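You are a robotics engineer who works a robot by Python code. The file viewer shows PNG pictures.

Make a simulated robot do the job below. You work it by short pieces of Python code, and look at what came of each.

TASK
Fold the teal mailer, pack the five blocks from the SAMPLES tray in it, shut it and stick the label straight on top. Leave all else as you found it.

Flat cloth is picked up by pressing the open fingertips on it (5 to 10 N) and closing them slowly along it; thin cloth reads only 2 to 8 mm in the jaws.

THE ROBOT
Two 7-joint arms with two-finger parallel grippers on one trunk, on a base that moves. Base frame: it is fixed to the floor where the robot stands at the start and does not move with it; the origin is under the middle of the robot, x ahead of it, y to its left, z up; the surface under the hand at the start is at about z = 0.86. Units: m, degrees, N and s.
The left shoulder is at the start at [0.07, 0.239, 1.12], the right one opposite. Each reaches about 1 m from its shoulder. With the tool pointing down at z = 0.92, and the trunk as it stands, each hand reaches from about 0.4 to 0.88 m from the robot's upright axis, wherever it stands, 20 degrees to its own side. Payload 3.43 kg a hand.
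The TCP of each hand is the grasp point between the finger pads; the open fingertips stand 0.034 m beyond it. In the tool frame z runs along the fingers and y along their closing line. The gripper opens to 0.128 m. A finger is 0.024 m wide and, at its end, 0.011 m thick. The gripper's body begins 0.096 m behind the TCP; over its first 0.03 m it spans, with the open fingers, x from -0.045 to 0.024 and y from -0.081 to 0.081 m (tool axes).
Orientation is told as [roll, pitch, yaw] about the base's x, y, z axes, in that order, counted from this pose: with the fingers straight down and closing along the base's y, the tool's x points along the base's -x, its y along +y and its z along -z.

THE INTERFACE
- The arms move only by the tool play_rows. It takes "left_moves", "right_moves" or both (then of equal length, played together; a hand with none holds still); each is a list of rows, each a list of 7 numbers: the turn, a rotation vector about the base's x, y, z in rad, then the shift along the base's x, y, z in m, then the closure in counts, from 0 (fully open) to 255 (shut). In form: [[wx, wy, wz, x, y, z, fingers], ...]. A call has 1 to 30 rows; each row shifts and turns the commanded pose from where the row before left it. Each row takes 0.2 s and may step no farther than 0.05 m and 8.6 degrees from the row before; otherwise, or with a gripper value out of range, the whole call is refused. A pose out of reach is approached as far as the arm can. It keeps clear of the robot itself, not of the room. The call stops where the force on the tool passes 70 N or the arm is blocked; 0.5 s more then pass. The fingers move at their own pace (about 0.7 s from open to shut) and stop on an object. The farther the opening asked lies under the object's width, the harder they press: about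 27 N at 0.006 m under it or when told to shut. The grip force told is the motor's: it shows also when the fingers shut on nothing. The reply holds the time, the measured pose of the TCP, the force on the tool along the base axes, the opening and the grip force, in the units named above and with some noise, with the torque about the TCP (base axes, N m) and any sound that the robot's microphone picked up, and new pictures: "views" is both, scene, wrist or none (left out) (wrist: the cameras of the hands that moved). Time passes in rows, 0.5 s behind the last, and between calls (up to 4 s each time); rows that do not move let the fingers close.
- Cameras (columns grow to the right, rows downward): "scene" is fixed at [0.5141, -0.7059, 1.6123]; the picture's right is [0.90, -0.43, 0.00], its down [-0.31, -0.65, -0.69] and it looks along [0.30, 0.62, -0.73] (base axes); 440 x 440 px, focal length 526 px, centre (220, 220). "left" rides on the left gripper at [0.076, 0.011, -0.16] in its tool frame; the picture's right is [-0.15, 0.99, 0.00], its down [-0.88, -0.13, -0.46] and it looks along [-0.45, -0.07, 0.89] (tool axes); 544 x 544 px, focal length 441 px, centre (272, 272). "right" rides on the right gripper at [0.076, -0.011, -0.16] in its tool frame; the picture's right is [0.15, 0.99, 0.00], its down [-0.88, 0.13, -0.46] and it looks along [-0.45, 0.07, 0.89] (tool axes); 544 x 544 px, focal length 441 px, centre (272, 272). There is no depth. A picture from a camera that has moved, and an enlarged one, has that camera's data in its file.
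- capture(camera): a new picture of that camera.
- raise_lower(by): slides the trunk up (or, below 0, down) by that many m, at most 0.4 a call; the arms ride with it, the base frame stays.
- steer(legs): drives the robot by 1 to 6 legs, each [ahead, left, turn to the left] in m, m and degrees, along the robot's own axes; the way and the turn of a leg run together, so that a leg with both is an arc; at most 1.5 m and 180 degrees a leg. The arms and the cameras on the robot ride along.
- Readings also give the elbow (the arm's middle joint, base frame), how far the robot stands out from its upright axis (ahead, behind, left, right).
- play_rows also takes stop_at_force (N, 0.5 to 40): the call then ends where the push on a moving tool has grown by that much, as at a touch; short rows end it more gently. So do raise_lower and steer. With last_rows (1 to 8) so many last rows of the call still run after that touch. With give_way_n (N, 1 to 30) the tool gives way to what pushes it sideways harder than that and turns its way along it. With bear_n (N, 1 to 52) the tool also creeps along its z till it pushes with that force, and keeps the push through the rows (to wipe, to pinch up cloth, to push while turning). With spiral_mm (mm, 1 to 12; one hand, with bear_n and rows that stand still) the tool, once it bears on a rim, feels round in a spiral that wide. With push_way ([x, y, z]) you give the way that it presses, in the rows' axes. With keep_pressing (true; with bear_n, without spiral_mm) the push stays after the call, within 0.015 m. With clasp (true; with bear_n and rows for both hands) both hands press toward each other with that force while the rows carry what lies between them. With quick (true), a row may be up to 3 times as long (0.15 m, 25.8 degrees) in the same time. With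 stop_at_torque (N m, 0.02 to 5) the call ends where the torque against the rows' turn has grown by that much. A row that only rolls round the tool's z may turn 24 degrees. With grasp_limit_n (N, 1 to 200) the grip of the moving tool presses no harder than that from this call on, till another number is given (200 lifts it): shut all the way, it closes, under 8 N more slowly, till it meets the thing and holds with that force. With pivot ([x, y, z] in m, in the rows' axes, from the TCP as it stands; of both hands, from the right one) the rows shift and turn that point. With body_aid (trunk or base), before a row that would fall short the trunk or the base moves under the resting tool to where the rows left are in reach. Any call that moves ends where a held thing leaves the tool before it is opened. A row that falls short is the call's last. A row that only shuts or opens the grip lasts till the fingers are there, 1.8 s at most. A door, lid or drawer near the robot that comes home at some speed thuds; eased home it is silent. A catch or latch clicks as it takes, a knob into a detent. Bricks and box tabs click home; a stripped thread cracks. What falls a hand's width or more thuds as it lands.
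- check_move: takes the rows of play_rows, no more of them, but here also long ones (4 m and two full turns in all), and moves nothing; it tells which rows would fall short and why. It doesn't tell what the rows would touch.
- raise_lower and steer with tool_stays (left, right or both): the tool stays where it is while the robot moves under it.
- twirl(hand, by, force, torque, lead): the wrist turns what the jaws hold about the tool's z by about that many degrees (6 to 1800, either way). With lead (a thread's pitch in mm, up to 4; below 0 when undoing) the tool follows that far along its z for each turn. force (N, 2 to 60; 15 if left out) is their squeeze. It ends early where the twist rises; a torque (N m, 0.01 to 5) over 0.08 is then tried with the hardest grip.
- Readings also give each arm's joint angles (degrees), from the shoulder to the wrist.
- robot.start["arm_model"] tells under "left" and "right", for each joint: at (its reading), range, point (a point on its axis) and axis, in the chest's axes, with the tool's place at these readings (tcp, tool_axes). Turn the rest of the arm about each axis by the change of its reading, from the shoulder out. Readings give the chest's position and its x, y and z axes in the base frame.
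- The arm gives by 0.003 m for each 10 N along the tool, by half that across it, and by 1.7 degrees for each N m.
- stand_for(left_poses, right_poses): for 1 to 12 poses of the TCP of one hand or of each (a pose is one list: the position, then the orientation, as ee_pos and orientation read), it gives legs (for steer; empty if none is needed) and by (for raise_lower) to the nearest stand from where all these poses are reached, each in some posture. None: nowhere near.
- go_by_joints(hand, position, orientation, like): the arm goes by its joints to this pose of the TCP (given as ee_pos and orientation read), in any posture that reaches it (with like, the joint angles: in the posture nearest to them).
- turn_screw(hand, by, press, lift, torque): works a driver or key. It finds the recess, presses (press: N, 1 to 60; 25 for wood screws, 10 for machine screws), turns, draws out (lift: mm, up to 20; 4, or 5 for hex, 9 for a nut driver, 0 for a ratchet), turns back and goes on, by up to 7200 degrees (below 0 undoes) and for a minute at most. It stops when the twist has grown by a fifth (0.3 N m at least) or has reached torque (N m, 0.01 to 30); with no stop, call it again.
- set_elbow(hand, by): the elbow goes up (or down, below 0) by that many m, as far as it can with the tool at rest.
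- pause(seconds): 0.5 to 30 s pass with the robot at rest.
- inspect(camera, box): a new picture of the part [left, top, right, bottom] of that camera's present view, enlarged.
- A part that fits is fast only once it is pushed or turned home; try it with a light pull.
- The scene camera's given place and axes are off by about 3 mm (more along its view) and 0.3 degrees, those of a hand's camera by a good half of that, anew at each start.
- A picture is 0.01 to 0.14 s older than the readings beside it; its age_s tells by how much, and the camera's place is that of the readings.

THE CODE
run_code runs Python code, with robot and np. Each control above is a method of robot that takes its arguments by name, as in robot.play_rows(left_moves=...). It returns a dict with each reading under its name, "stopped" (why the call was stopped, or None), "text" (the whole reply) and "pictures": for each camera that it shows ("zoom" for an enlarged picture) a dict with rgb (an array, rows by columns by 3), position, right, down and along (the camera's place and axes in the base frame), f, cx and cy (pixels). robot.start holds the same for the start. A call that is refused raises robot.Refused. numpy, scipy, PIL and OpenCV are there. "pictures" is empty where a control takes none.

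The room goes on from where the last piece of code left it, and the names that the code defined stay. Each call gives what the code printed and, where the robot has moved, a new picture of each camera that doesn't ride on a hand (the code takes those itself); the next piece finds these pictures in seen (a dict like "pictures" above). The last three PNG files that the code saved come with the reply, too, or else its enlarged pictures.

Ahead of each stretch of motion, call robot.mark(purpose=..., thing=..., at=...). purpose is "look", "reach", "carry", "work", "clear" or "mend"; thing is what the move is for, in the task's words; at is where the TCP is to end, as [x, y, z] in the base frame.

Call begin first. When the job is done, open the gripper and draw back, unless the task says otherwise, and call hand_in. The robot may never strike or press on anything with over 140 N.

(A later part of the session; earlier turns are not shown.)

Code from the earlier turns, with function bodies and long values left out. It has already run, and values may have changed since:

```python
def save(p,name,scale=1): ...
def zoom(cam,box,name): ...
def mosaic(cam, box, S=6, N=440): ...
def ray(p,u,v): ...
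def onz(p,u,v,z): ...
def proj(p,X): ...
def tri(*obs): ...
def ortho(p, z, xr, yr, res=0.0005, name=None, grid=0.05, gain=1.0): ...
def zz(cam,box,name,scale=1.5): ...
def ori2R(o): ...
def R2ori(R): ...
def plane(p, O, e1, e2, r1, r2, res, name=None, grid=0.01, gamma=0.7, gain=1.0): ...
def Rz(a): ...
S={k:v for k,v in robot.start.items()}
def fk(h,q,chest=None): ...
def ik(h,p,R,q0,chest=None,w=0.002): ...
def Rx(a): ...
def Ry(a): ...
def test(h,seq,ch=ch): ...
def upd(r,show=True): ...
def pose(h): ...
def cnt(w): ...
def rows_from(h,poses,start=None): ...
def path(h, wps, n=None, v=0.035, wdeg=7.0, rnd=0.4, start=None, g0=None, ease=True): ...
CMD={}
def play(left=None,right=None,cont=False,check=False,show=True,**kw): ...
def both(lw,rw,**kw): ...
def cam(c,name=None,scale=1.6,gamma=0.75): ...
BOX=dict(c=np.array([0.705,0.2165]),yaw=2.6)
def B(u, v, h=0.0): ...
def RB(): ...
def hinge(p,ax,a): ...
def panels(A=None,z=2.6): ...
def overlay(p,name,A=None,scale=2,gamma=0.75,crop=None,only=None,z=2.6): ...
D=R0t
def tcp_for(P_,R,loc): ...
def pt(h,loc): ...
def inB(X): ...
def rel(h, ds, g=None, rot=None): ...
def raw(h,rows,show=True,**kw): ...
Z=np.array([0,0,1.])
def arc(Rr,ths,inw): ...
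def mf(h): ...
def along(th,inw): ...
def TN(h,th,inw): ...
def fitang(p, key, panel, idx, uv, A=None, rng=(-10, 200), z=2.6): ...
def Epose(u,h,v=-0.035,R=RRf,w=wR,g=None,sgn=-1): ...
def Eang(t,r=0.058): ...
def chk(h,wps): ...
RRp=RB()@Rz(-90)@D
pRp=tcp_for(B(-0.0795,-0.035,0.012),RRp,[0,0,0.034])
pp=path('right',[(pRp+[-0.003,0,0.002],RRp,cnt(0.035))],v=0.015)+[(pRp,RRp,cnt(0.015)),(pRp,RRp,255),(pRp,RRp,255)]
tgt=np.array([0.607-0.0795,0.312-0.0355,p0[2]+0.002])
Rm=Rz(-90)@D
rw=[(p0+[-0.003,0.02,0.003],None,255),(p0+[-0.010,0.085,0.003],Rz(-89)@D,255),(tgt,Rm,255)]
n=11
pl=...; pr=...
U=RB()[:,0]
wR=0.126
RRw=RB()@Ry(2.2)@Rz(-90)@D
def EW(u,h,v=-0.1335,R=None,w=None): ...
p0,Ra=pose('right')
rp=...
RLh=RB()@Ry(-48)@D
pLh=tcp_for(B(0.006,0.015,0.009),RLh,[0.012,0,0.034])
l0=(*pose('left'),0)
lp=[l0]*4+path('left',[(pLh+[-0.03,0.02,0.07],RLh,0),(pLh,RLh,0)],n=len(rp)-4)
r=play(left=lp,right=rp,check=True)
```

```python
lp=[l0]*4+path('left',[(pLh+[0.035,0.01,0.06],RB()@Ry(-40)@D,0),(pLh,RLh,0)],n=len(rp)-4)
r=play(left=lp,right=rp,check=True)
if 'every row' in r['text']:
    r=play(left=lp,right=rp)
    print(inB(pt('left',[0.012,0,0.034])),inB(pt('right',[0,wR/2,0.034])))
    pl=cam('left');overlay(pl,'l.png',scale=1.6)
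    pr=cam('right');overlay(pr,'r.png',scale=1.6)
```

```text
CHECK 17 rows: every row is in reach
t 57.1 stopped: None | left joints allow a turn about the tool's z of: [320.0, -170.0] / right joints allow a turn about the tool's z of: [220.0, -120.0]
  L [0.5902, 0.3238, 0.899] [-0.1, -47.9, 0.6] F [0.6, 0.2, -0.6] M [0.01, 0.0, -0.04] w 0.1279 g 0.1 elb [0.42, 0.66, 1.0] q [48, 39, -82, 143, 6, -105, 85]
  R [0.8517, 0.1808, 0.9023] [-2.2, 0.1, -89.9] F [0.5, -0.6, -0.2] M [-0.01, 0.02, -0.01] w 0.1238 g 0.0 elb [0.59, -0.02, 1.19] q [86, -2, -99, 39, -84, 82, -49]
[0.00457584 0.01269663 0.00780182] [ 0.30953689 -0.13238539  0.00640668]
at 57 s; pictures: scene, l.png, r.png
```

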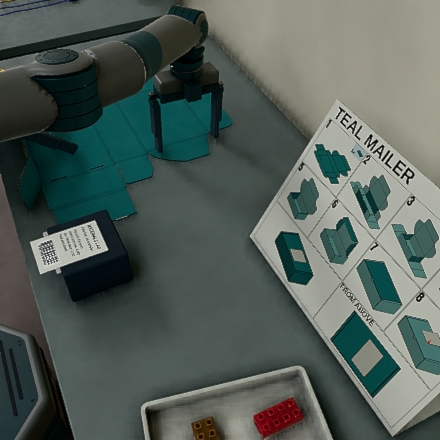

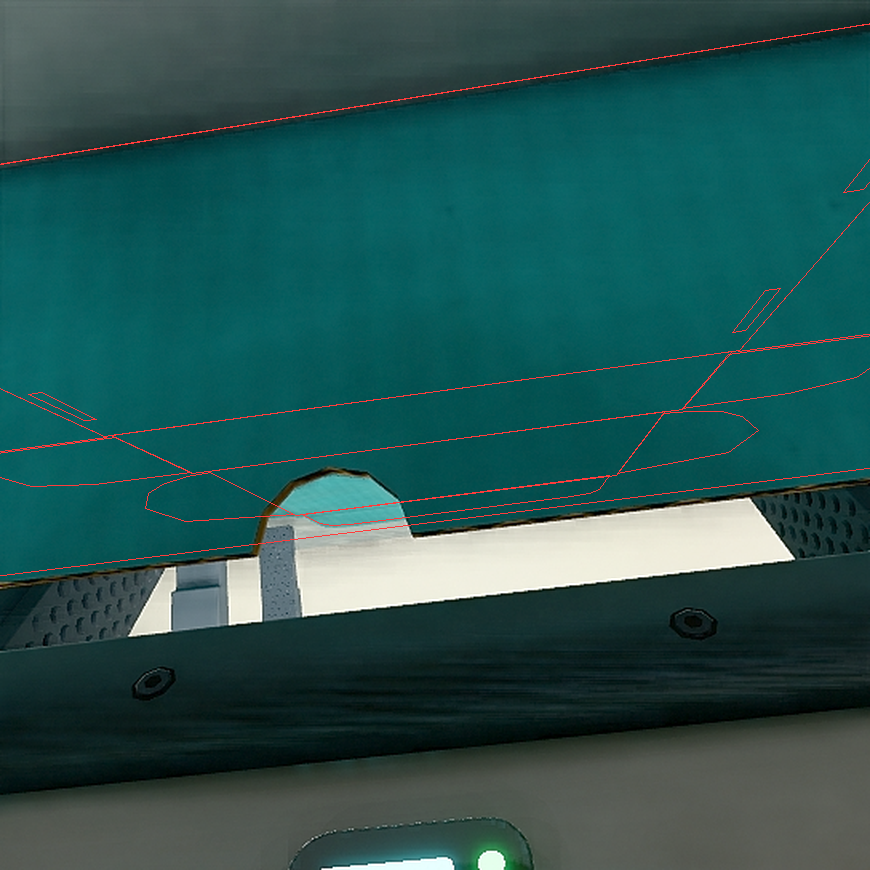

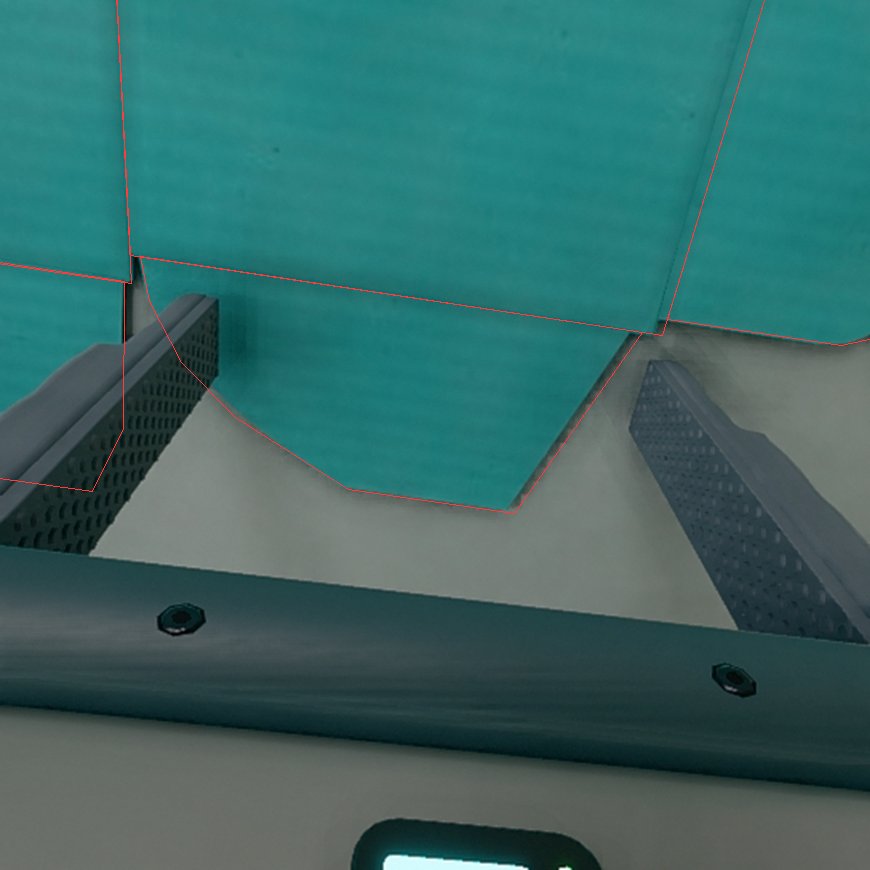

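```python
wR=0.1238
robot.mark(purpose='work',thing='teal mailer (hold the base down)',at=(pose('left')[0]-[0,0,0.004]).tolist())
r=raw('left',rel('left',[[0,0,-0.002]]*2+[[0,0,0]]*4),bear_n=28,push_way=[0,0,-1],keep_pressing=True)
print('L corner',inB(pt('left',[0.012,0,0.034])))
robot.mark(purpose='reach',thing='teal mailer (lid corner)',at=EW(0.302,0.0)[0].tolist())
r=raw('right',rel('right',[-Z*0.003,-Z*0.0025,-Z*0.001,-U*0.002,-U*0.002,-U*0.002,-U*0.001,U*0,U*0,U*0]),bear_n=3,push_way=[0,0,-1])
print('R pad edge',inB(pt('right',[0,wR/2,0.034])),mf('right'))
z=zz('right',[350,170,470,290],'z1.png')
```

```text
t 58.5 stopped: None | left joints allow a turn about the tool's z of: [310.0, -170.0]
  L [0.5907, 0.3239, 0.8934] [0.1, -49.6, 0.6] F [-0.1, 0.0, 28.6] M [0.3, -0.48, 0.03] w 0.1279 g 0.1 elb [0.42, 0.66, 1.0] q [47, 39, -83, 142, 2, -104, 85]
  R [0.8512, 0.1798, 0.9041] [-2.1, 0.2, -89.9] F [1.1, 1.2, -0.6] M [0.0, 0.0, 0.0] w 0.1238 g 0.0 elb [0.59, -0.02, 1.19] q [85, -3, -99, 39, -84, 82, -49]
L corner [0.00600891 0.01291507 0.0027255 ]
t 60.7 stopped: None | right joints allow a turn about the tool's z of: [220.0, -120.0]
  L [0.5907, 0.3238, 0.8933] [0.0, -49.8, 0.6] F [0.4, -0.3, 28.5] M [0.21, -0.5, -0.02] w 0.1279 g 0.1 elb [0.42, 0.66, 1.0] q [47, 39, -83, 142, 2, -103, 85]
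  R [0.8452, 0.1785, 0.8962] [-1.4, 0.1, -89.9] F [1.8, -0.6, 3.3] M [-0.03, -0.33, -0.02] w 0.124 g 1.7 elb [0.59, -0.03, 1.19] q [85, -1, -100, 42, -85, 81, -46]
R pad edge [ 0.30242344 -0.13463838  0.00119785] [2.81, -0.23, 3.21]
at 61 s; pictures: scene, z1.png
```

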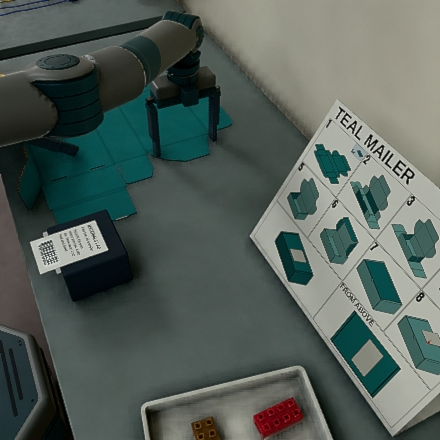

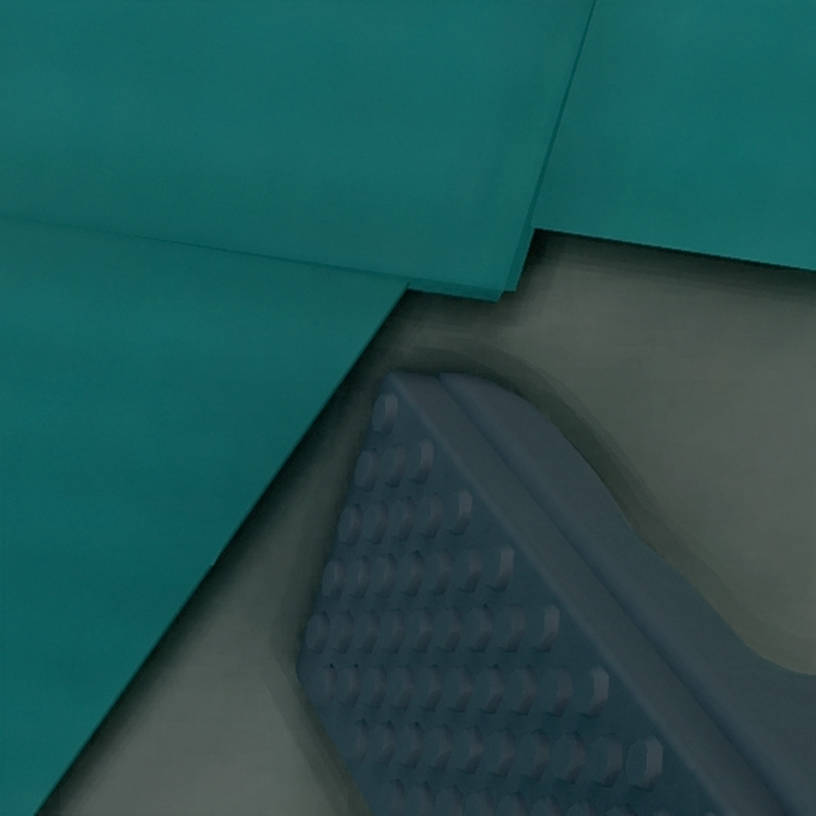

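```python
r=raw('right',rel('right',[-U*0.002,-U*0.0015,-U*0.001,U*0,U*0,U*0]),bear_n=2.5,push_way=[0,0,-1])
print('R pad edge',inB(pt('right',[0,wR/2,0.034])),mf('right'))
z=zz('right',[350,170,470,290],'z1.png')
```

```text
t 62.1 stopped: None | right joints allow a turn about the tool's z of: [220.0, -120.0]
  L [0.5909, 0.3238, 0.8933] [0.0, -49.8, 0.6] F [-0.3, 1.1, 28.9] M [0.21, -0.5, 0.02] w 0.1279 g 0.0 elb [0.42, 0.66, 1.0] q [47, 39, -83, 142, 2, -104, 85]
  R [0.8433, 0.1792, 0.8956] [-1.4, 0.2, -90.0] F [6.4, -0.2, 1.9] M [-0.01, -0.31, -0.03] w 0.125 g 3.0 elb [0.59, -0.03, 1.19] q [85, 0, -100, 44, -86, 80, -45]
R pad edge [ 0.30052826 -0.13396973  0.00059801] [6.52, 0.06, 2.2]
at 62 s; pictures: scene, z1.png
```

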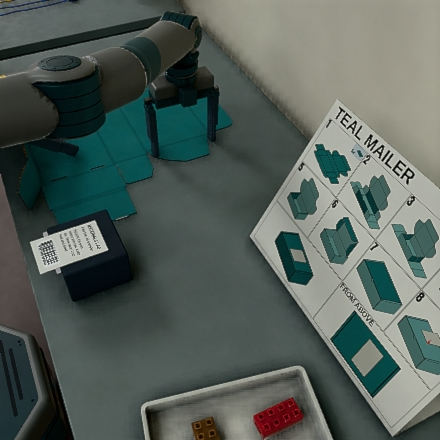

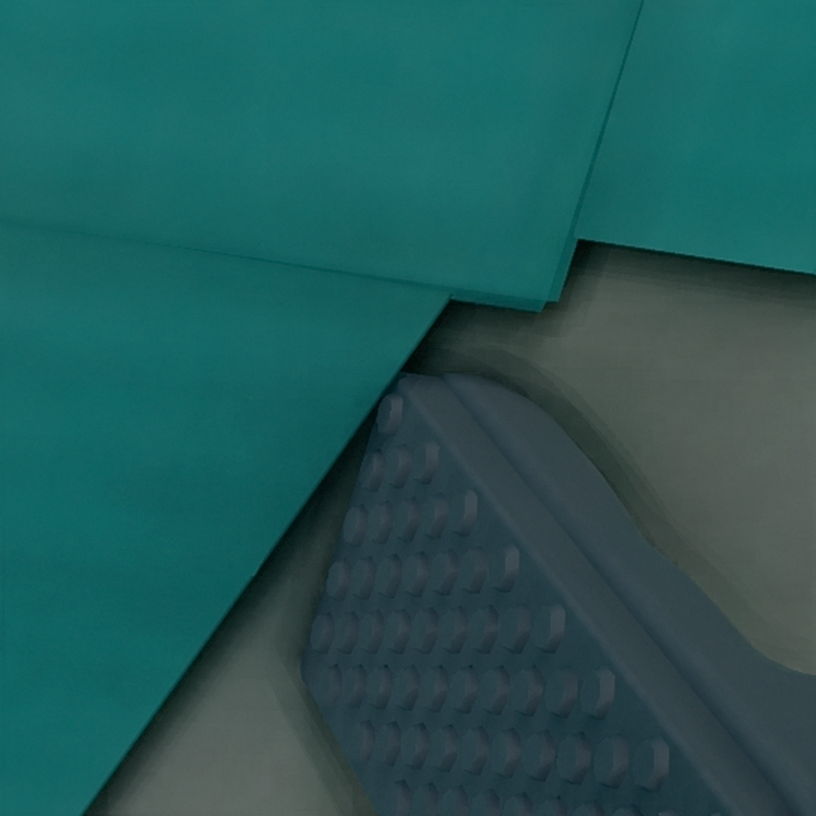

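```python
robot.mark(purpose='work',thing='teal mailer (fold the back wall up)',at=EW(0.0795+0.11,0.195)[0].tolist())
ds=arc(0.2245,[0,0.5,1.3,2.5,4,6,8.5,11,14,17,20,23,26,28.5,30],-U)+[U*0]*3
r=raw('right',rel('right',ds),bear_n=6.5,push_way=along(13,-U).tolist())
def chord():
    e=inB(pt('right',[0,S['right_opening']/2,0.034]));return e,np.degrees(np.arctan2(e[2]-0.001,e[0]-0.0765)),np.hypot(e[2]-0.001,e[0]-0.0765)
e,th,rr=chord();print(e,th,rr,mf('right'),TN('right',th,-U))
z=zz('right',[350,170,470,290],'z1.png')
sc=mosaic('scene',[20,20,220,220],S=4);overlay(sc,'s.png',dict(Bk=th-4,lid=6),scale=1.2)
```

```text
t 65.9 stopped: None | right joints allow a turn about the tool's z of: [210.0, -130.0]
  L [0.5905, 0.3237, 0.8933] [-0.1, -49.6, 0.6] F [0.2, 1.7, 27.6] M [0.2, -0.52, -0.01] w 0.1279 g 0.0 elb [0.42, 0.66, 1.0] q [47, 39, -83, 142, 2, -103, 85]
  R [0.8009, 0.1793, 1.0056] [-2.0, 0.1, -89.9] F [0.7, 0.3, 0.6] M [0.01, 0.02, -0.03] w 0.1238 g 0.1 elb [0.59, -0.08, 1.26] q [94, 6, -96, 62, -82, 88, -35]
[ 0.257755   -0.13352606  0.10996049] 31.011959113394187 0.21148466181187606 [-0.55, -0.11, 0.17] N -0.4 T -0.4
at 66 s; pictures: scene, z1.png, s.png
```

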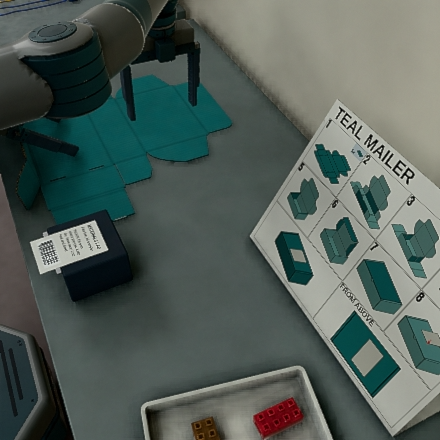

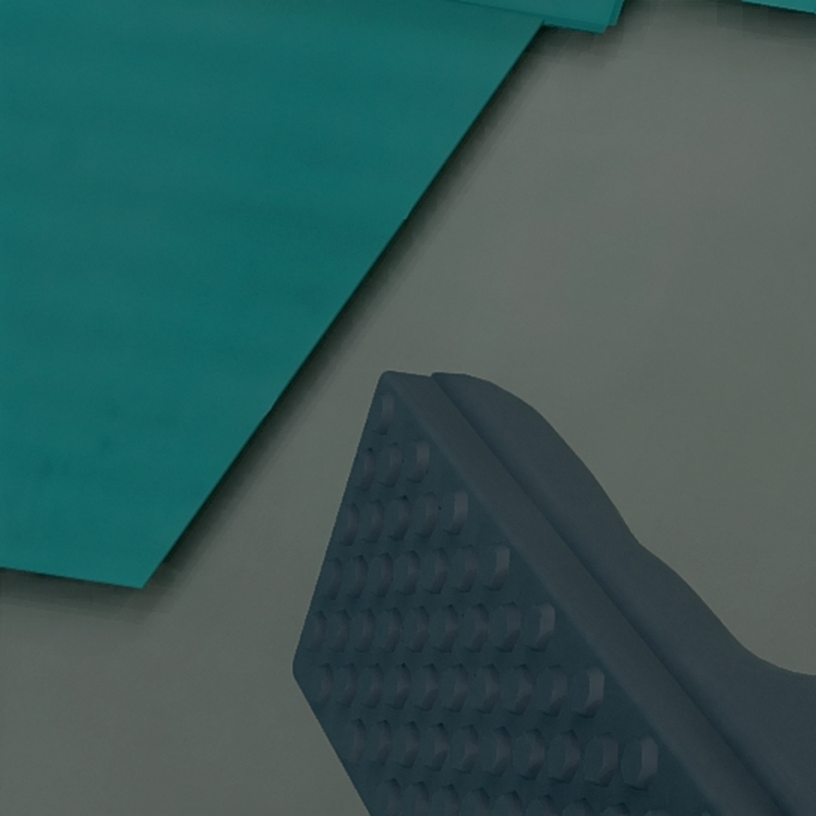

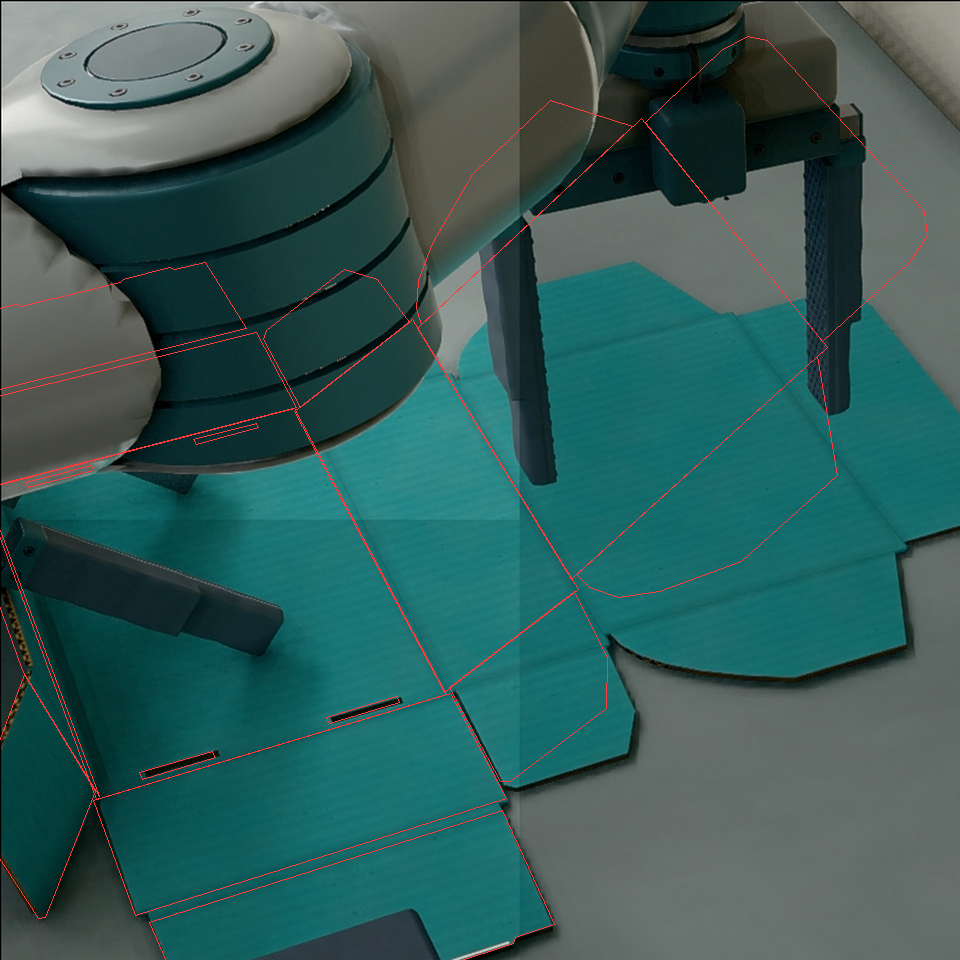

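```python
wR=0.120
RRw=RB()@Rz(-18)@Ry(2.8)@Rz(-90)@D
tg=EW(0.3005,0.004,v=-0.135)
robot.mark(purpose='mend',thing='teal mailer (lid corner)',at=tg[0].tolist())
r=play(right=path('right',[(tg[0]+[0.002,0,0.02],RRw,tg[2]),tg],v=0.03))
print('R pad edge',inB(pt('right',[0,S['right_opening']/2,0.034])))
r=raw('right',rel('right',[-Z*0.002,-Z*0.001,Z*0,Z*0,Z*0]),bear_n=2.5,push_way=[0,0,-1])
print('R pad edge',inB(pt('right',[0,S['right_opening']/2,0.034])),mf('right'))
z=zz('right',[350,170,470,290],'z1.png')
```

```text
t 67.6 stopped: None | right joints allow a turn about the tool's z of: [200.0, -140.0]
  L [0.5906, 0.3238, 0.8933] [-0.1, -49.6, 0.6] F [-0.2, -0.5, 28.9] M [0.2, -0.5, 0.05] w 0.1279 g 0.1 elb [0.42, 0.66, 1.0] q [47, 39, -83, 142, 2, -104, 85]
  R [0.8494, 0.1979, 0.8992] [-2.5, -0.1, -107.5] F [-0.2, -1.0, 0.3] M [0.03, 0.0, 0.03] w 0.1205 g 0.0 elb [0.59, 0.01, 1.19] q [85, -6, -99, 34, -84, 82, -33]
R pad edge [ 0.30155655 -0.13311604  0.00310435]
t 68.8 stopped: None | right joints allow a turn about the tool's z of: [200.0, -140.0]
  L [0.5904, 0.3238, 0.8933] [0.1, -49.7, 0.6] F [0.0, 0.2, 27.4] M [0.22, -0.49, -0.01] w 0.1279 g 0.1 elb [0.42, 0.66, 1.0] q [47, 39, -83, 142, 2, -103, 85]
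  R [0.8497, 0.1955, 0.8967] [-2.2, -0.1, -107.4] F [-3.1, -0.3, 2.6] M [-0.04, -0.09, -0.08] w 0.1201 g 0.0 elb [0.58, 0.0, 1.19] q [84, -6, -99, 35, -84, 82, -32]
R pad edge [ 0.30186286 -0.13541729  0.00091993] [-2.6, -0.26, 4.27]
at 69 s; pictures: scene, z1.png
```

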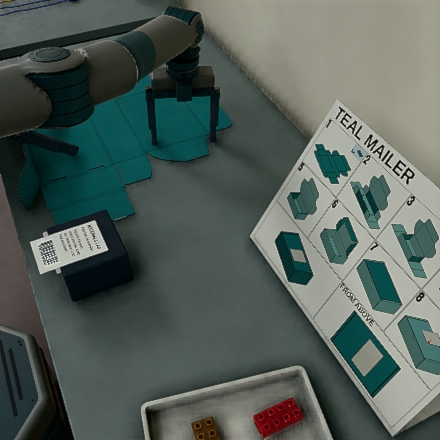

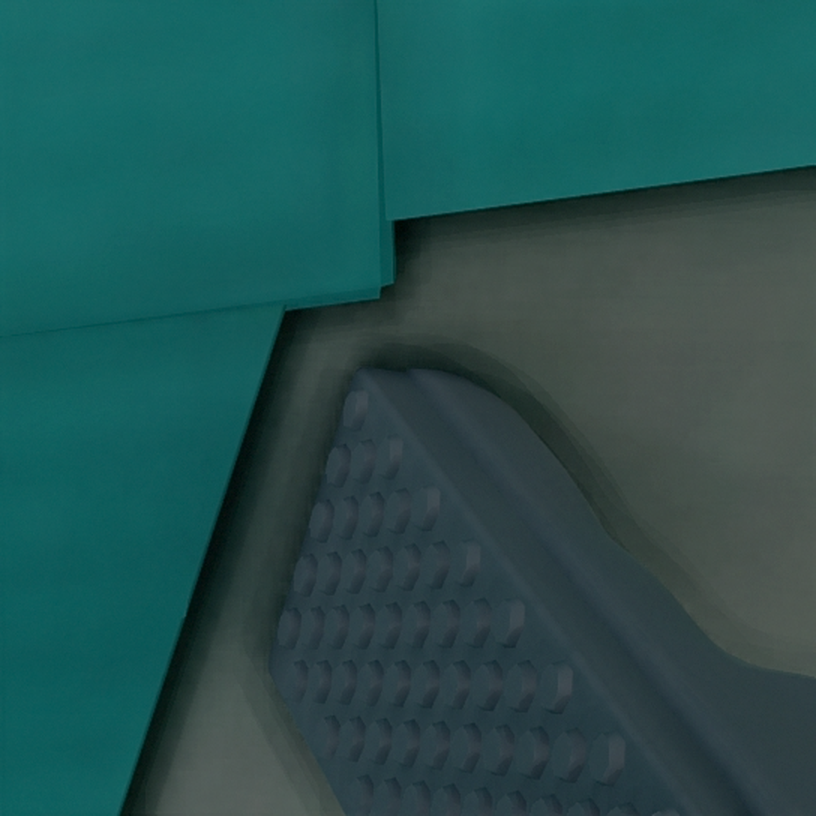

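```python
robot.mark(purpose='work',thing='teal mailer (fold the back wall up)',at=EW(0.0795+0.11,0.195)[0].tolist())
r=raw('right',rel('right',[Z*0]*3,g=255),grasp_limit_n=4.5)
print('R pad edge',inB(pt('right',[0,S['right_opening']/2,0.034])),mf('right'))
z=zz('right',[330,170,450,290],'z1.png')
```

```text
t 74.4 stopped: None | right joints allow a turn about the tool's z of: [200.0, -140.0]
  L [0.5909, 0.3235, 0.8933] [0.1, -49.7, 0.6] F [0.3, -0.6, 28.2] M [0.26, -0.53, 0.03] w 0.1279 g 0.0 elb [0.42, 0.65, 1.0] q [47, 39, -83, 142, 2, -104, 85]
  R [0.8518, 0.1952, 0.8961] [-2.1, 0.1, -107.8] F [6.6, -0.7, 1.0] M [-0.05, -0.27, 0.0] w 0.0994 g 2.5 elb [0.58, 0.0, 1.19] q [84, -5, -99, 35, -84, 82, -32]
R pad edge [ 0.29410741 -0.1327913   0.0008017 ] [4.7, -0.9, 1.31]
at 75 s; pictures: scene, z1.png
```

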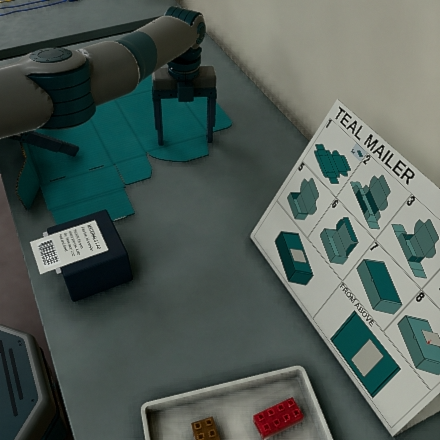

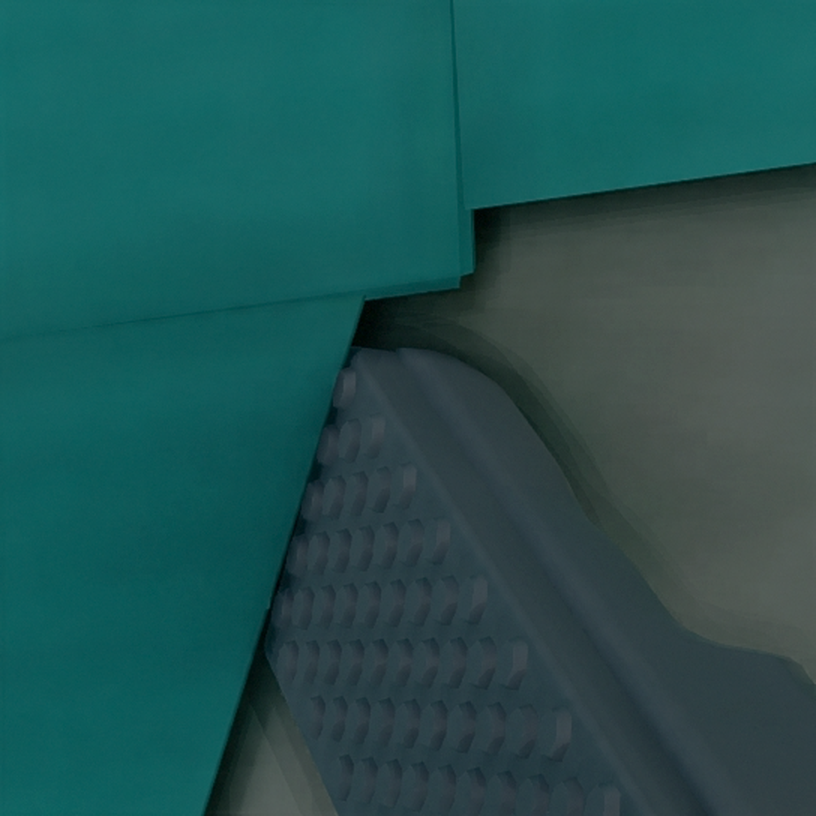

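```python
RC=0.2205
def chord():
    e=inB(pt('right',[0,S['right_opening']/2,0.034]));return e,np.degrees(np.arctan2(e[2]-0.001,e[0]-0.0765)),np.hypot(e[2]-0.001,e[0]-0.0765)
ds=arc(RC,[0,0.4,1,2,3,4,5,6],-U)+[U*0]*3
r=raw('right',rel('right',ds))
e,th,rr=chord();print(e,th,rr,mf('right'),TN('right',th,-U))
z=zz('right',[330,170,450,290],'z1.png')
```

```text
t 78.7 stopped: None | right joints allow a turn about the tool's z of: [200.0, -140.0]
  L [0.591, 0.3235, 0.8933] [0.0, -49.6, 0.6] F [-0.7, -0.7, 28.5] M [0.23, -0.53, -0.01] w 0.1279 g 0.1 elb [0.42, 0.66, 1.0] q [47, 39, -83, 142, 2, -104, 85]
  R [0.8514, 0.1934, 0.918] [-2.0, 0.2, -107.8] F [7.9, -2.3, 0.1] M [-0.04, -0.3, -0.08] w 0.0985 g 4.2 elb [0.59, -0.01, 1.2] q [86, -4, -98, 38, -84, 83, -30]
[ 0.29334632 -0.13440847  0.02280213] 5.741329628584937 0.21793957436674194 [7.27, -2.23, -0.17] N 7.2 T 0.9
at 79 s; pictures: scene, z1.png
```

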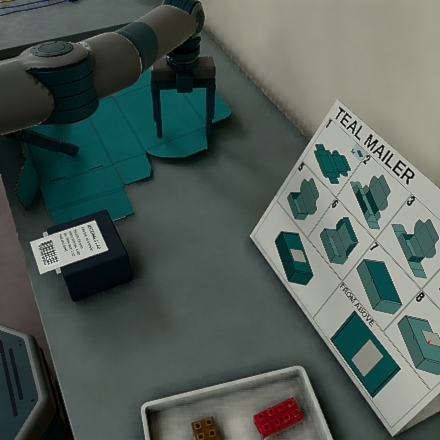

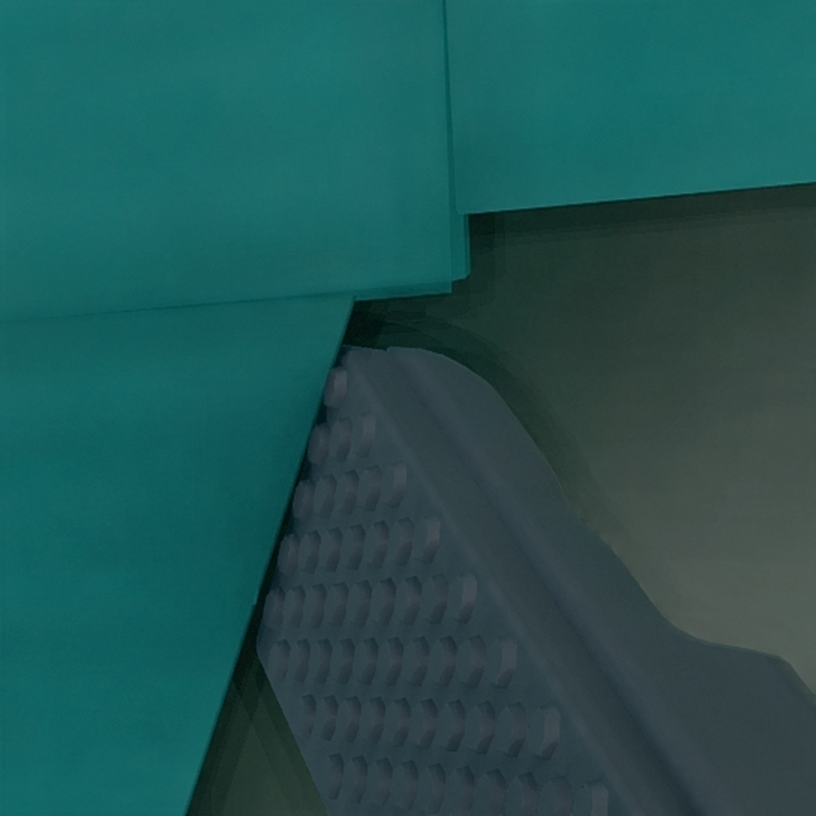

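```python
ds=arc(RC,[6,6.7]+list(np.arange(8,27.1,1.25))+[27.5],-U)+[U*0]*3
r=raw('right',rel('right',ds))
e,th,rr=chord();print(e,th,rr,mf('right'),TN('right',th,-U))
z=zz('right',[330,170,450,290],'z1.png')
sc=mosaic('scene',[60,20,260,220],S=4);overlay(sc,'s.png',dict(Bk=th-6,lid=9),scale=1.2)
```

```text
t 85.7 stopped: None | right joints allow a turn about the tool's z of: [200.0, -140.0]
  L [0.5905, 0.3239, 0.8933] [0.0, -49.6, 0.6] F [-0.8, 0.8, 27.7] M [0.19, -0.48, 0.01] w 0.1279 g 0.0 elb [0.42, 0.66, 1.0] q [47, 39, -83, 142, 2, -103, 85]
  R [0.8247, 0.1944, 0.9968] [-2.6, 0.2, -107.6] F [0.2, -0.2, -0.3] M [-0.01, 0.01, 0.02] w 0.082 g 0.2 elb [0.59, -0.04, 1.25] q [93, 1, -96, 51, -82, 88, -23]
[ 0.25850959 -0.13039907  0.10147534] 28.90015521502561 0.20790090180356458 [-0.18, -0.12, 0.06] N -0.1 T -0.1
at 88 s; pictures: scene, z1.png, s.png
```

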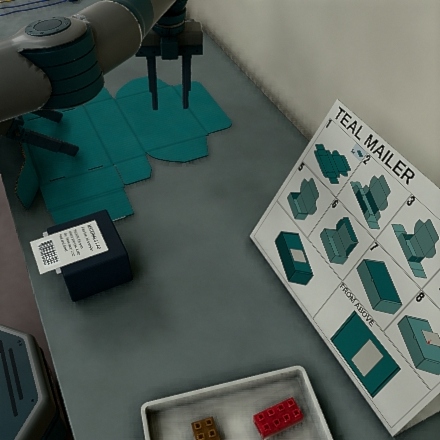

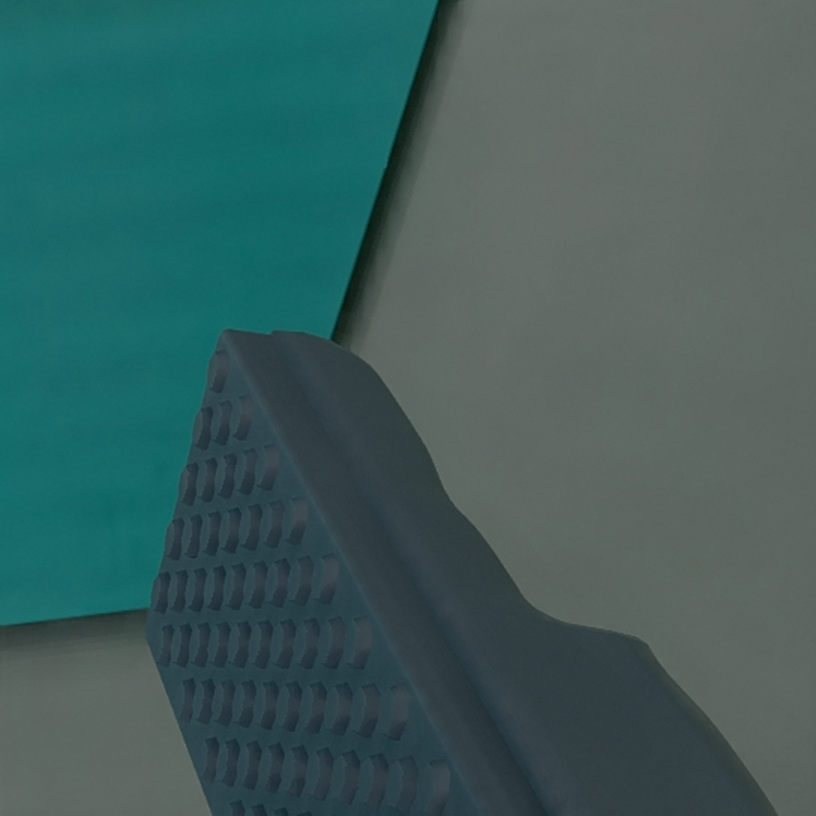

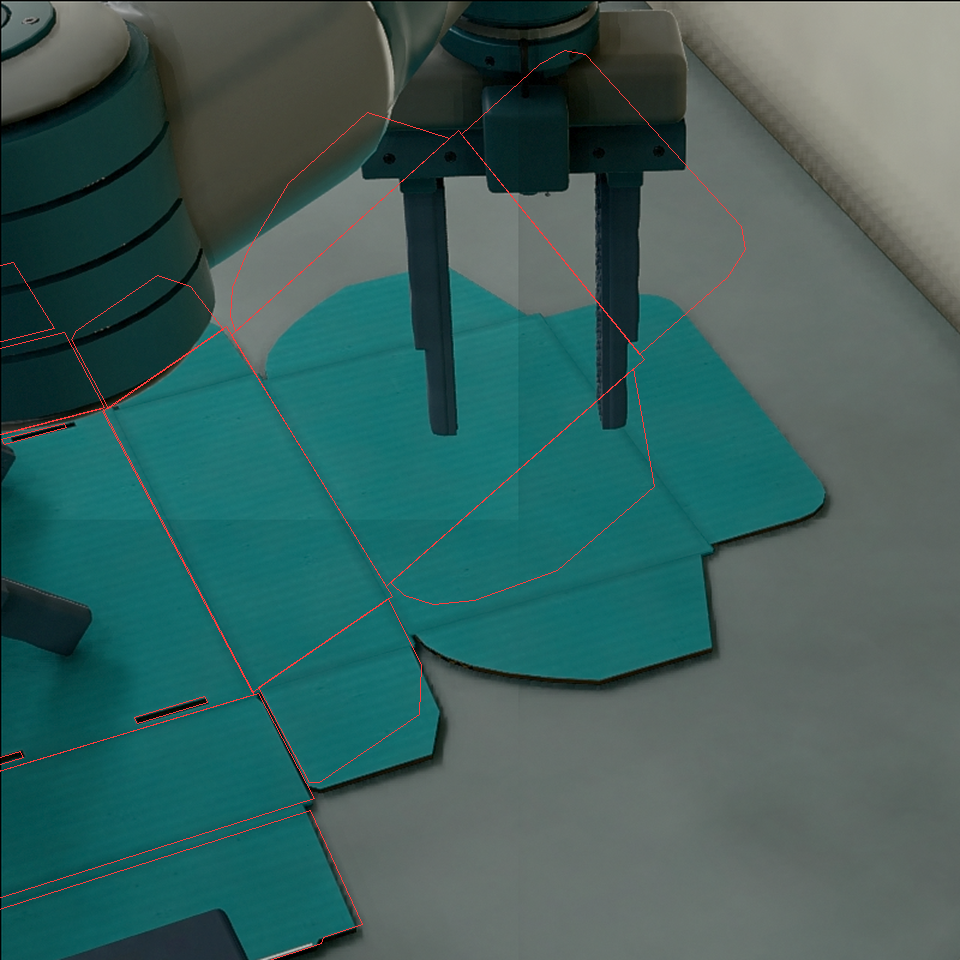

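```python
BOX['c']=np.array([0.6015,0.3113])
RLp=RB()@Rz(-90)@D
pLp=tcp_for(B(-0.0795,0.0,0.014),RLp,[0,0,0.034])
p0,Ra=pose('left')
RRs=RB()@Rx(70)@Rz(-90)@D
def RS(u,v,h,R=None): 
    R=RRs if R is None else R
    return (tcp_for(B(u,v,h),R,[0,0,0.034]),R,255)
lw=[(p0+[0.02,0,0.07],RB()@Ry(-32)@D,cnt(0.10)),(pLp+[0.0,0,0.095],RB()@Rz(-75)@D,cnt(0.06)),(pLp+[-0.004,0,0.05],RLp,cnt(0.05)),(pLp,RLp,cnt(0.04))]
q0,Rq=pose('right')
rw=[(RS(0.19,-0.2,0.07)[0],RB()@Rx(45)@Rz(-95)@D,255),RS(0.172,-0.212,0.02)]
mv=both(lw,rw,wdeg=8)
r=play(**mv,check=True)
ch=np.array(S['chest position'])
test('right',[('a',*rw[0][:2]),('pre',*rw[1][:2]),('in',*RS(0.172,-0.09,0.016)[:2]),('60',*RS(0.145,-0.09,0.09)[:2]),('90',*RS(0.09,-0.09,0.11)[:2]),('130',*RS(0.02,-0.09,0.095)[:2])],ch)
```

```text
CHECK 17 rows: every row is in reach
right a [ 71.  33. -75.  76. -69.  63. -54.] err 0.000 0.0 elbow [ 0.52 -0.28  1.12]
right pre [ 52.  33. -58.  67. -52.  64. -85.] err 0.000 0.0 elbow [ 0.47 -0.28  1.01]
right in [ 53.  23. -62.  68. -58.  54. -79.] err 0.000 0.0 elbow [ 0.49 -0.21  1.  ]
right 60 [ 57.  29. -64.  83. -60.  50. -66.] err 0.000 0.0 elbow [ 0.49 -0.25  1.03]
right 90 [ 57.  35. -66.  97. -64.  44. -57.] err 0.000 0.0 elbow [ 0.48 -0.29  1.04]
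right 130 [ 53.  40. -70. 109. -71.  36. -50.] err 0.000 0.0 elbow [ 0.45 -0.32  1.03]
at 90 s; pictures: scene
```

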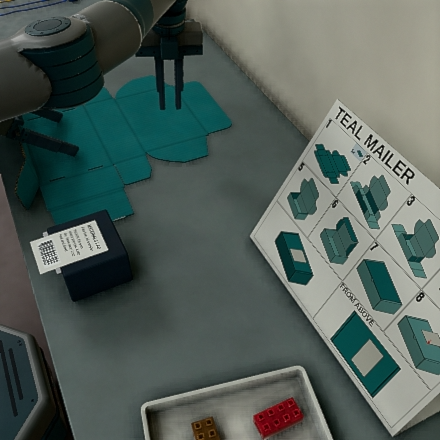

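```python
robot.mark(purpose='mend',thing='teal mailer (front wall as a handle; fingers beside the lid)',at=pLp.tolist())
r=play(**mv,grasp_limit_n=200)
print(inB(pt('left',[0,0,0.034])),inB(pt('right',[0,0,0.034])))
pl=cam('left');overlay(pl,'l.png',scale=1.6)
pr=cam('right');overlay(pr,'r.png',scale=1.6)
```

```text
t 95.0 stopped: None | left joints allow a turn about the tool's z of: [180.0, -170.0] / right joints allow a turn about the tool's z of: [300.0, -90.0]
  L [0.5224, 0.3113, 0.8976] [0.0, 1.7, -89.6] F [0.8, -0.4, 1.0] M [-0.04, -0.05, 0.02] w 0.0404 g 0.3 elb [0.5, 0.64, 1.12] q [72, 37, -86, 131, 74, -96, 3]
  R [0.7769, 0.0696, 0.8909] [-0.6, 70.1, -90.2] F [-0.2, 0.4, -0.5] M [-0.01, 0.02, 0.0] w 0.0 g 21.4 elb [0.47, -0.29, 1.02] q [53, 34, -61, 69, -50, 62, -85]
[-0.07909807  0.00156087  0.00411496] [ 0.1736871  -0.2109486   0.01982773]
at 95 s; pictures: scene, l.png, r.png
```

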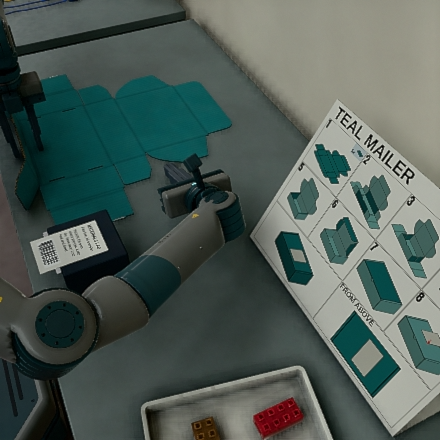

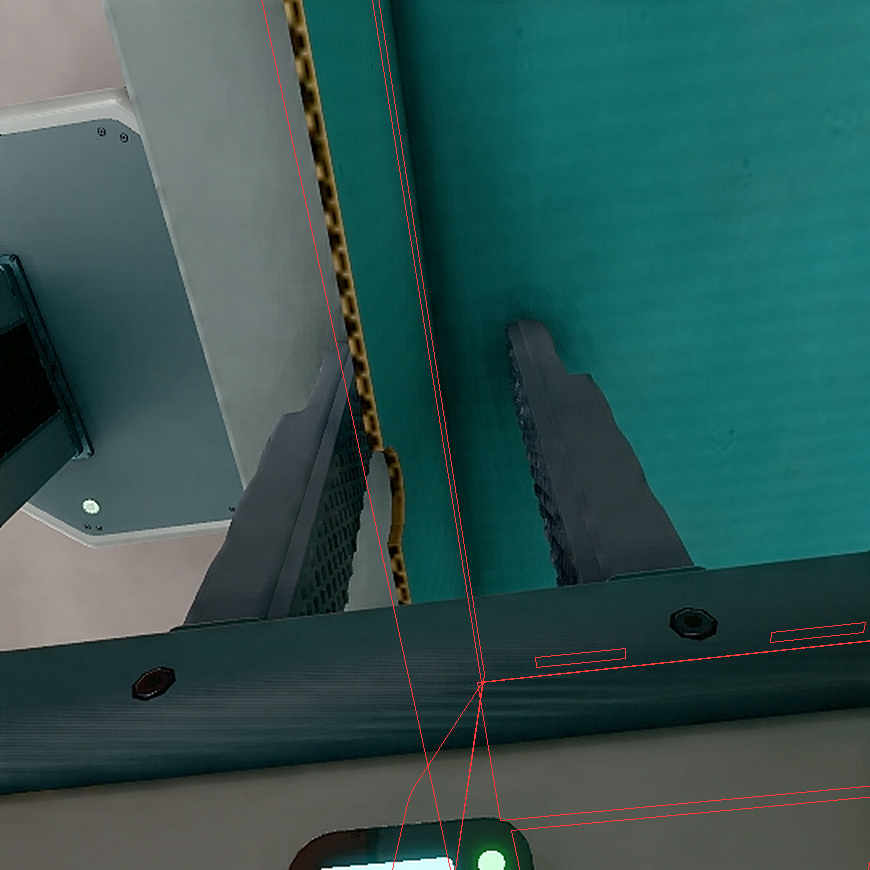

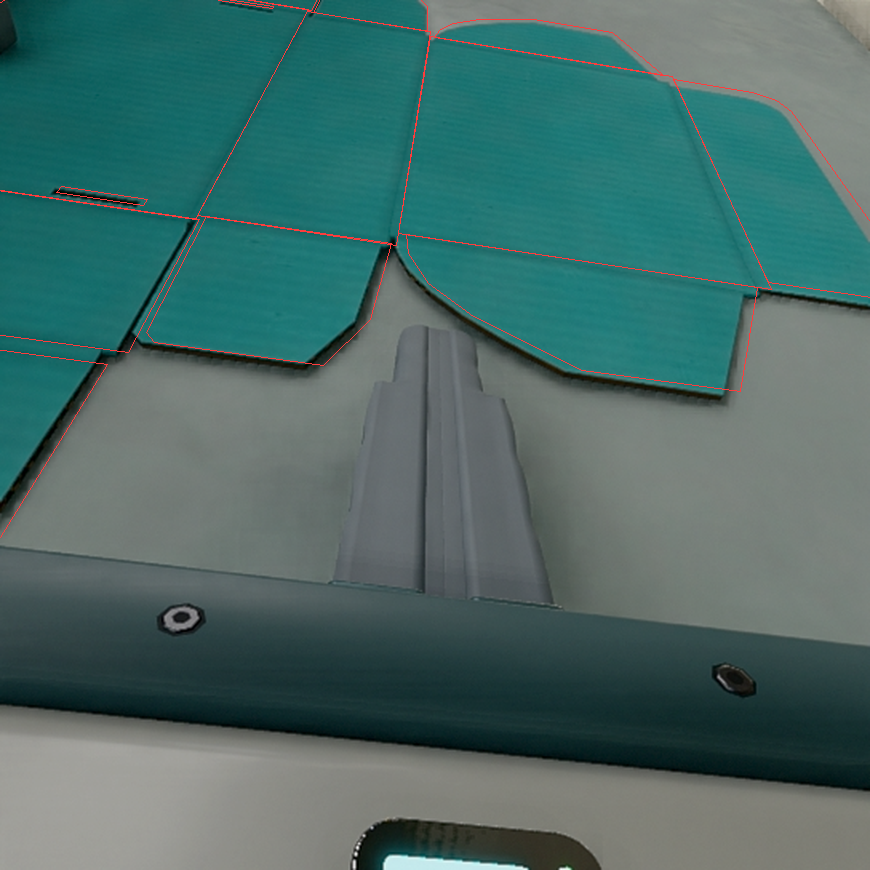

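```python
robot.mark(purpose='reach',thing='teal mailer (elbow clear of the dispenser)',at=pose('right')[0].tolist())
r=upd(robot.set_elbow(hand='right',by=0.13))
robot.mark(purpose='work',thing='teal mailer (lift the front to get under the lid)',at=(pLp+[0,0,0.16]).tolist())
pq=pLp-[0,0,0.003]
r=play(left=[(pq,RLp,cnt(0.02)),(pq,RLp,255),(pq,RLp,255)])
r=play(left=path('left',[(pq+[0,0,0.16],RLp,255)],v=0.025,start=CMD['left']),cont=True)
pr=cam('right','r.png');cam('scene','s.png',2)
```

```text
t 97.0 stopped: None | 
  L [0.5223, 0.3114, 0.8976] [0.0, 1.7, -89.6] F [0.9, -0.6, 2.2] M [-0.01, -0.04, 0.0] w 0.0403 g 0.2 elb [0.5, 0.64, 1.12] q [72, 37, -86, 131, 74, -96, 3]
  R [0.7771, 0.0691, 0.8907] [-0.5, 70.0, -90.2] F [0.8, 0.4, 0.2] M [0.02, -0.01, 0.03] w 0.0 g 21.6 elb [0.52, -0.29, 1.15] q [80, 35, -115, 69, 2, 50, -115]
t 98.3 stopped: None | left joints allow a turn about the tool's z of: [180.0, -170.0]
  L [0.5207, 0.3103, 0.9027] [-0.5, 0.3, -89.7] F [-0.6, -0.6, -0.7] M [0.06, -0.03, 0.01] w 0.0027 g 26.8 elb [0.5, 0.65, 1.12] q [72, 38, -85, 132, 75, -95, 3]
  R [0.7769, 0.0691, 0.8906] [-0.6, 70.1, -90.2] F [0.2, 0.1, 0.1] M [-0.01, -0.01, -0.01] w 0.0 g 20.8 elb [0.52, -0.29, 1.15] q [80, 35, -115, 69, 2, 50, -115]
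t 100.5 stopped: None | left joints allow a turn about the tool's z of: [180.0, -170.0]
  L [0.5215, 0.3104, 1.0628] [-0.4, 0.2, -89.6] F [0.1, 0.5, -0.9] M [0.03, 0.07, 0.02] w 0.0027 g 27.2 elb [0.52, 0.64, 1.24] q [91, 37, -78, 133, 99, -99, 6]
  R [0.777, 0.0691, 0.8904] [-0.7, 70.1, -90.3] F [-0.1, -0.8, 0.3] M [0.01, -0.02, -0.02] w 0.0 g 21.2 elb [0.52, -0.29, 1.16] q [80, 34, -116, 69, 4, 50, -117]
at 101 s; pictures: scene, r.png, s.png
```

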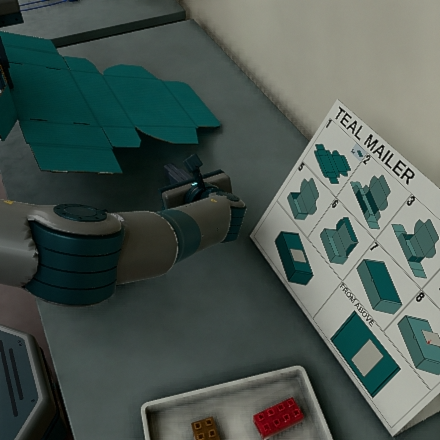

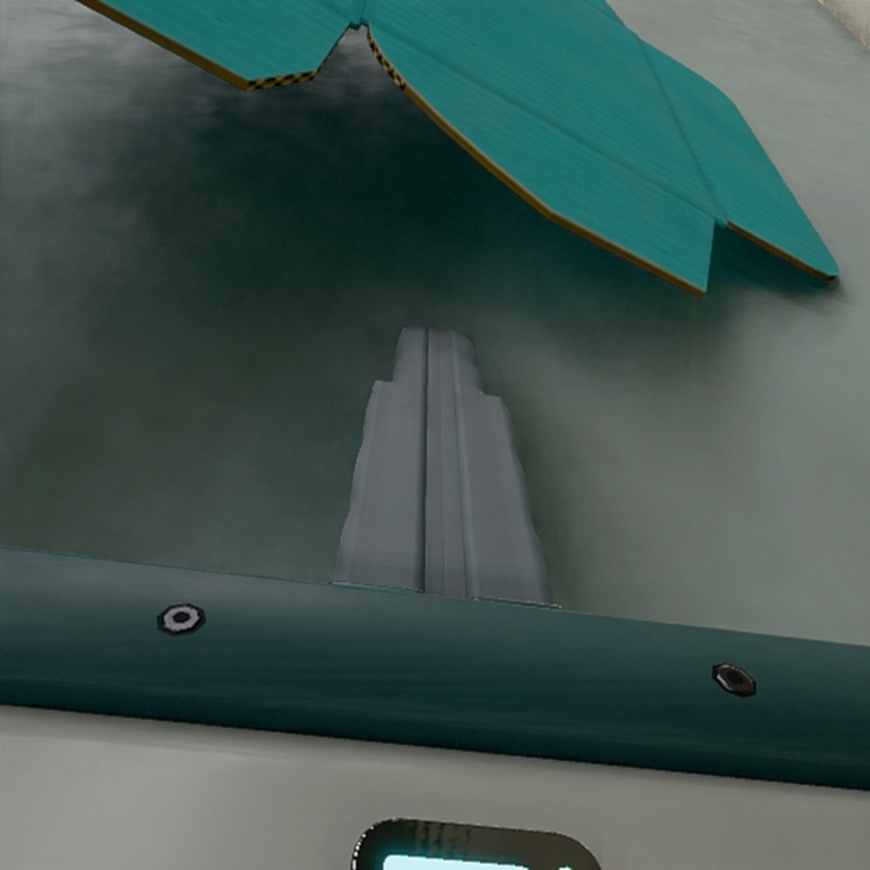

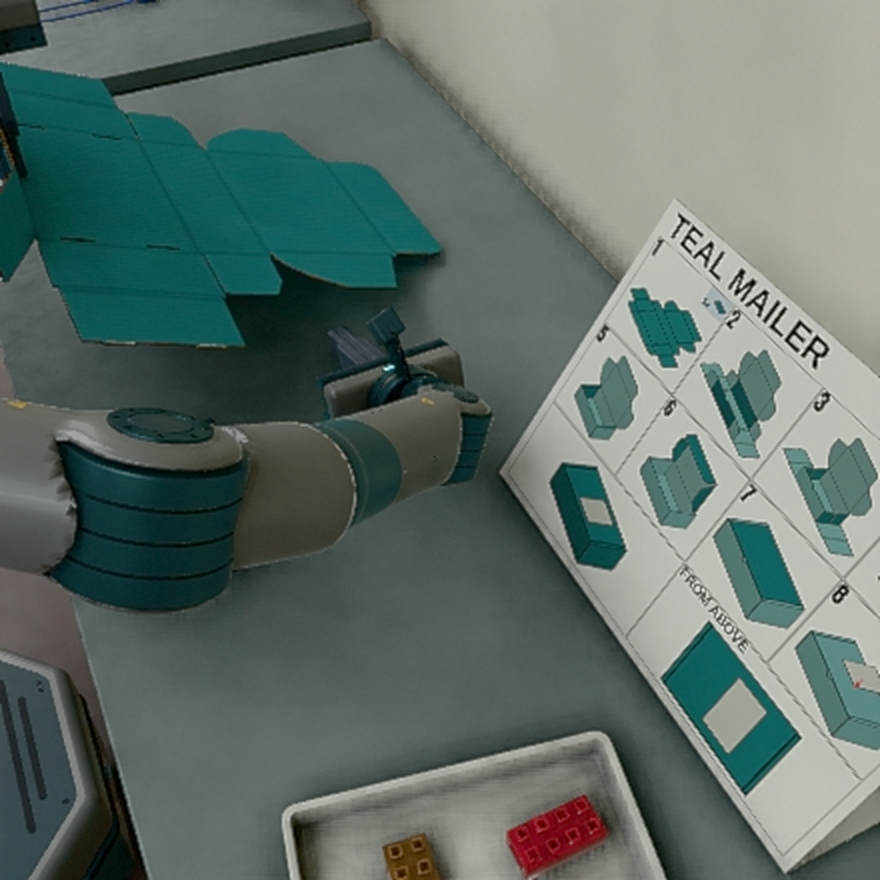

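```python
robot.mark(purpose='reach',thing='teal mailer (under the lid)',at=RS(0.170,-0.088,0.017)[0].tolist())
rp=path('right',[RS(0.170,-0.088,0.017)],v=0.03)
lp=[(pq+[0,0,0.16],RLp,255)]*(len(rp)-1)+path('left',[(pq+[0,0,0.001],RLp,255)],v=0.025,start=CMD['left'])
r=play(left=lp,right=rp,cont='left')
pr=cam('right','r.png');cam('scene','s.png',2)
```

```text
t 103.7 stopped: None | left joints allow a turn about the tool's z of: [180.0, -170.0] / right joints allow a turn about the tool's z of: [310.0, -90.0]
  L [0.521, 0.3102, 0.9031] [0.4, -0.4, -89.2] F [1.7, 0.5, 1.0] M [-0.18, -0.17, 0.13] w 0.0027 g 26.7 elb [0.5, 0.65, 1.13] q [74, 38, -88, 132, 75, -92, 4]
  R [0.7727, 0.1942, 0.8891] [0.4, 69.8, -89.2] F [-0.5, 0.9, -2.0] M [0.05, 0.0, -0.05] w 0.0 g 21.4 elb [0.55, -0.22, 1.14] q [79, 25, -114, 71, 5, 39, -114]
at 104 s; pictures: scene, r.png, s.png
```

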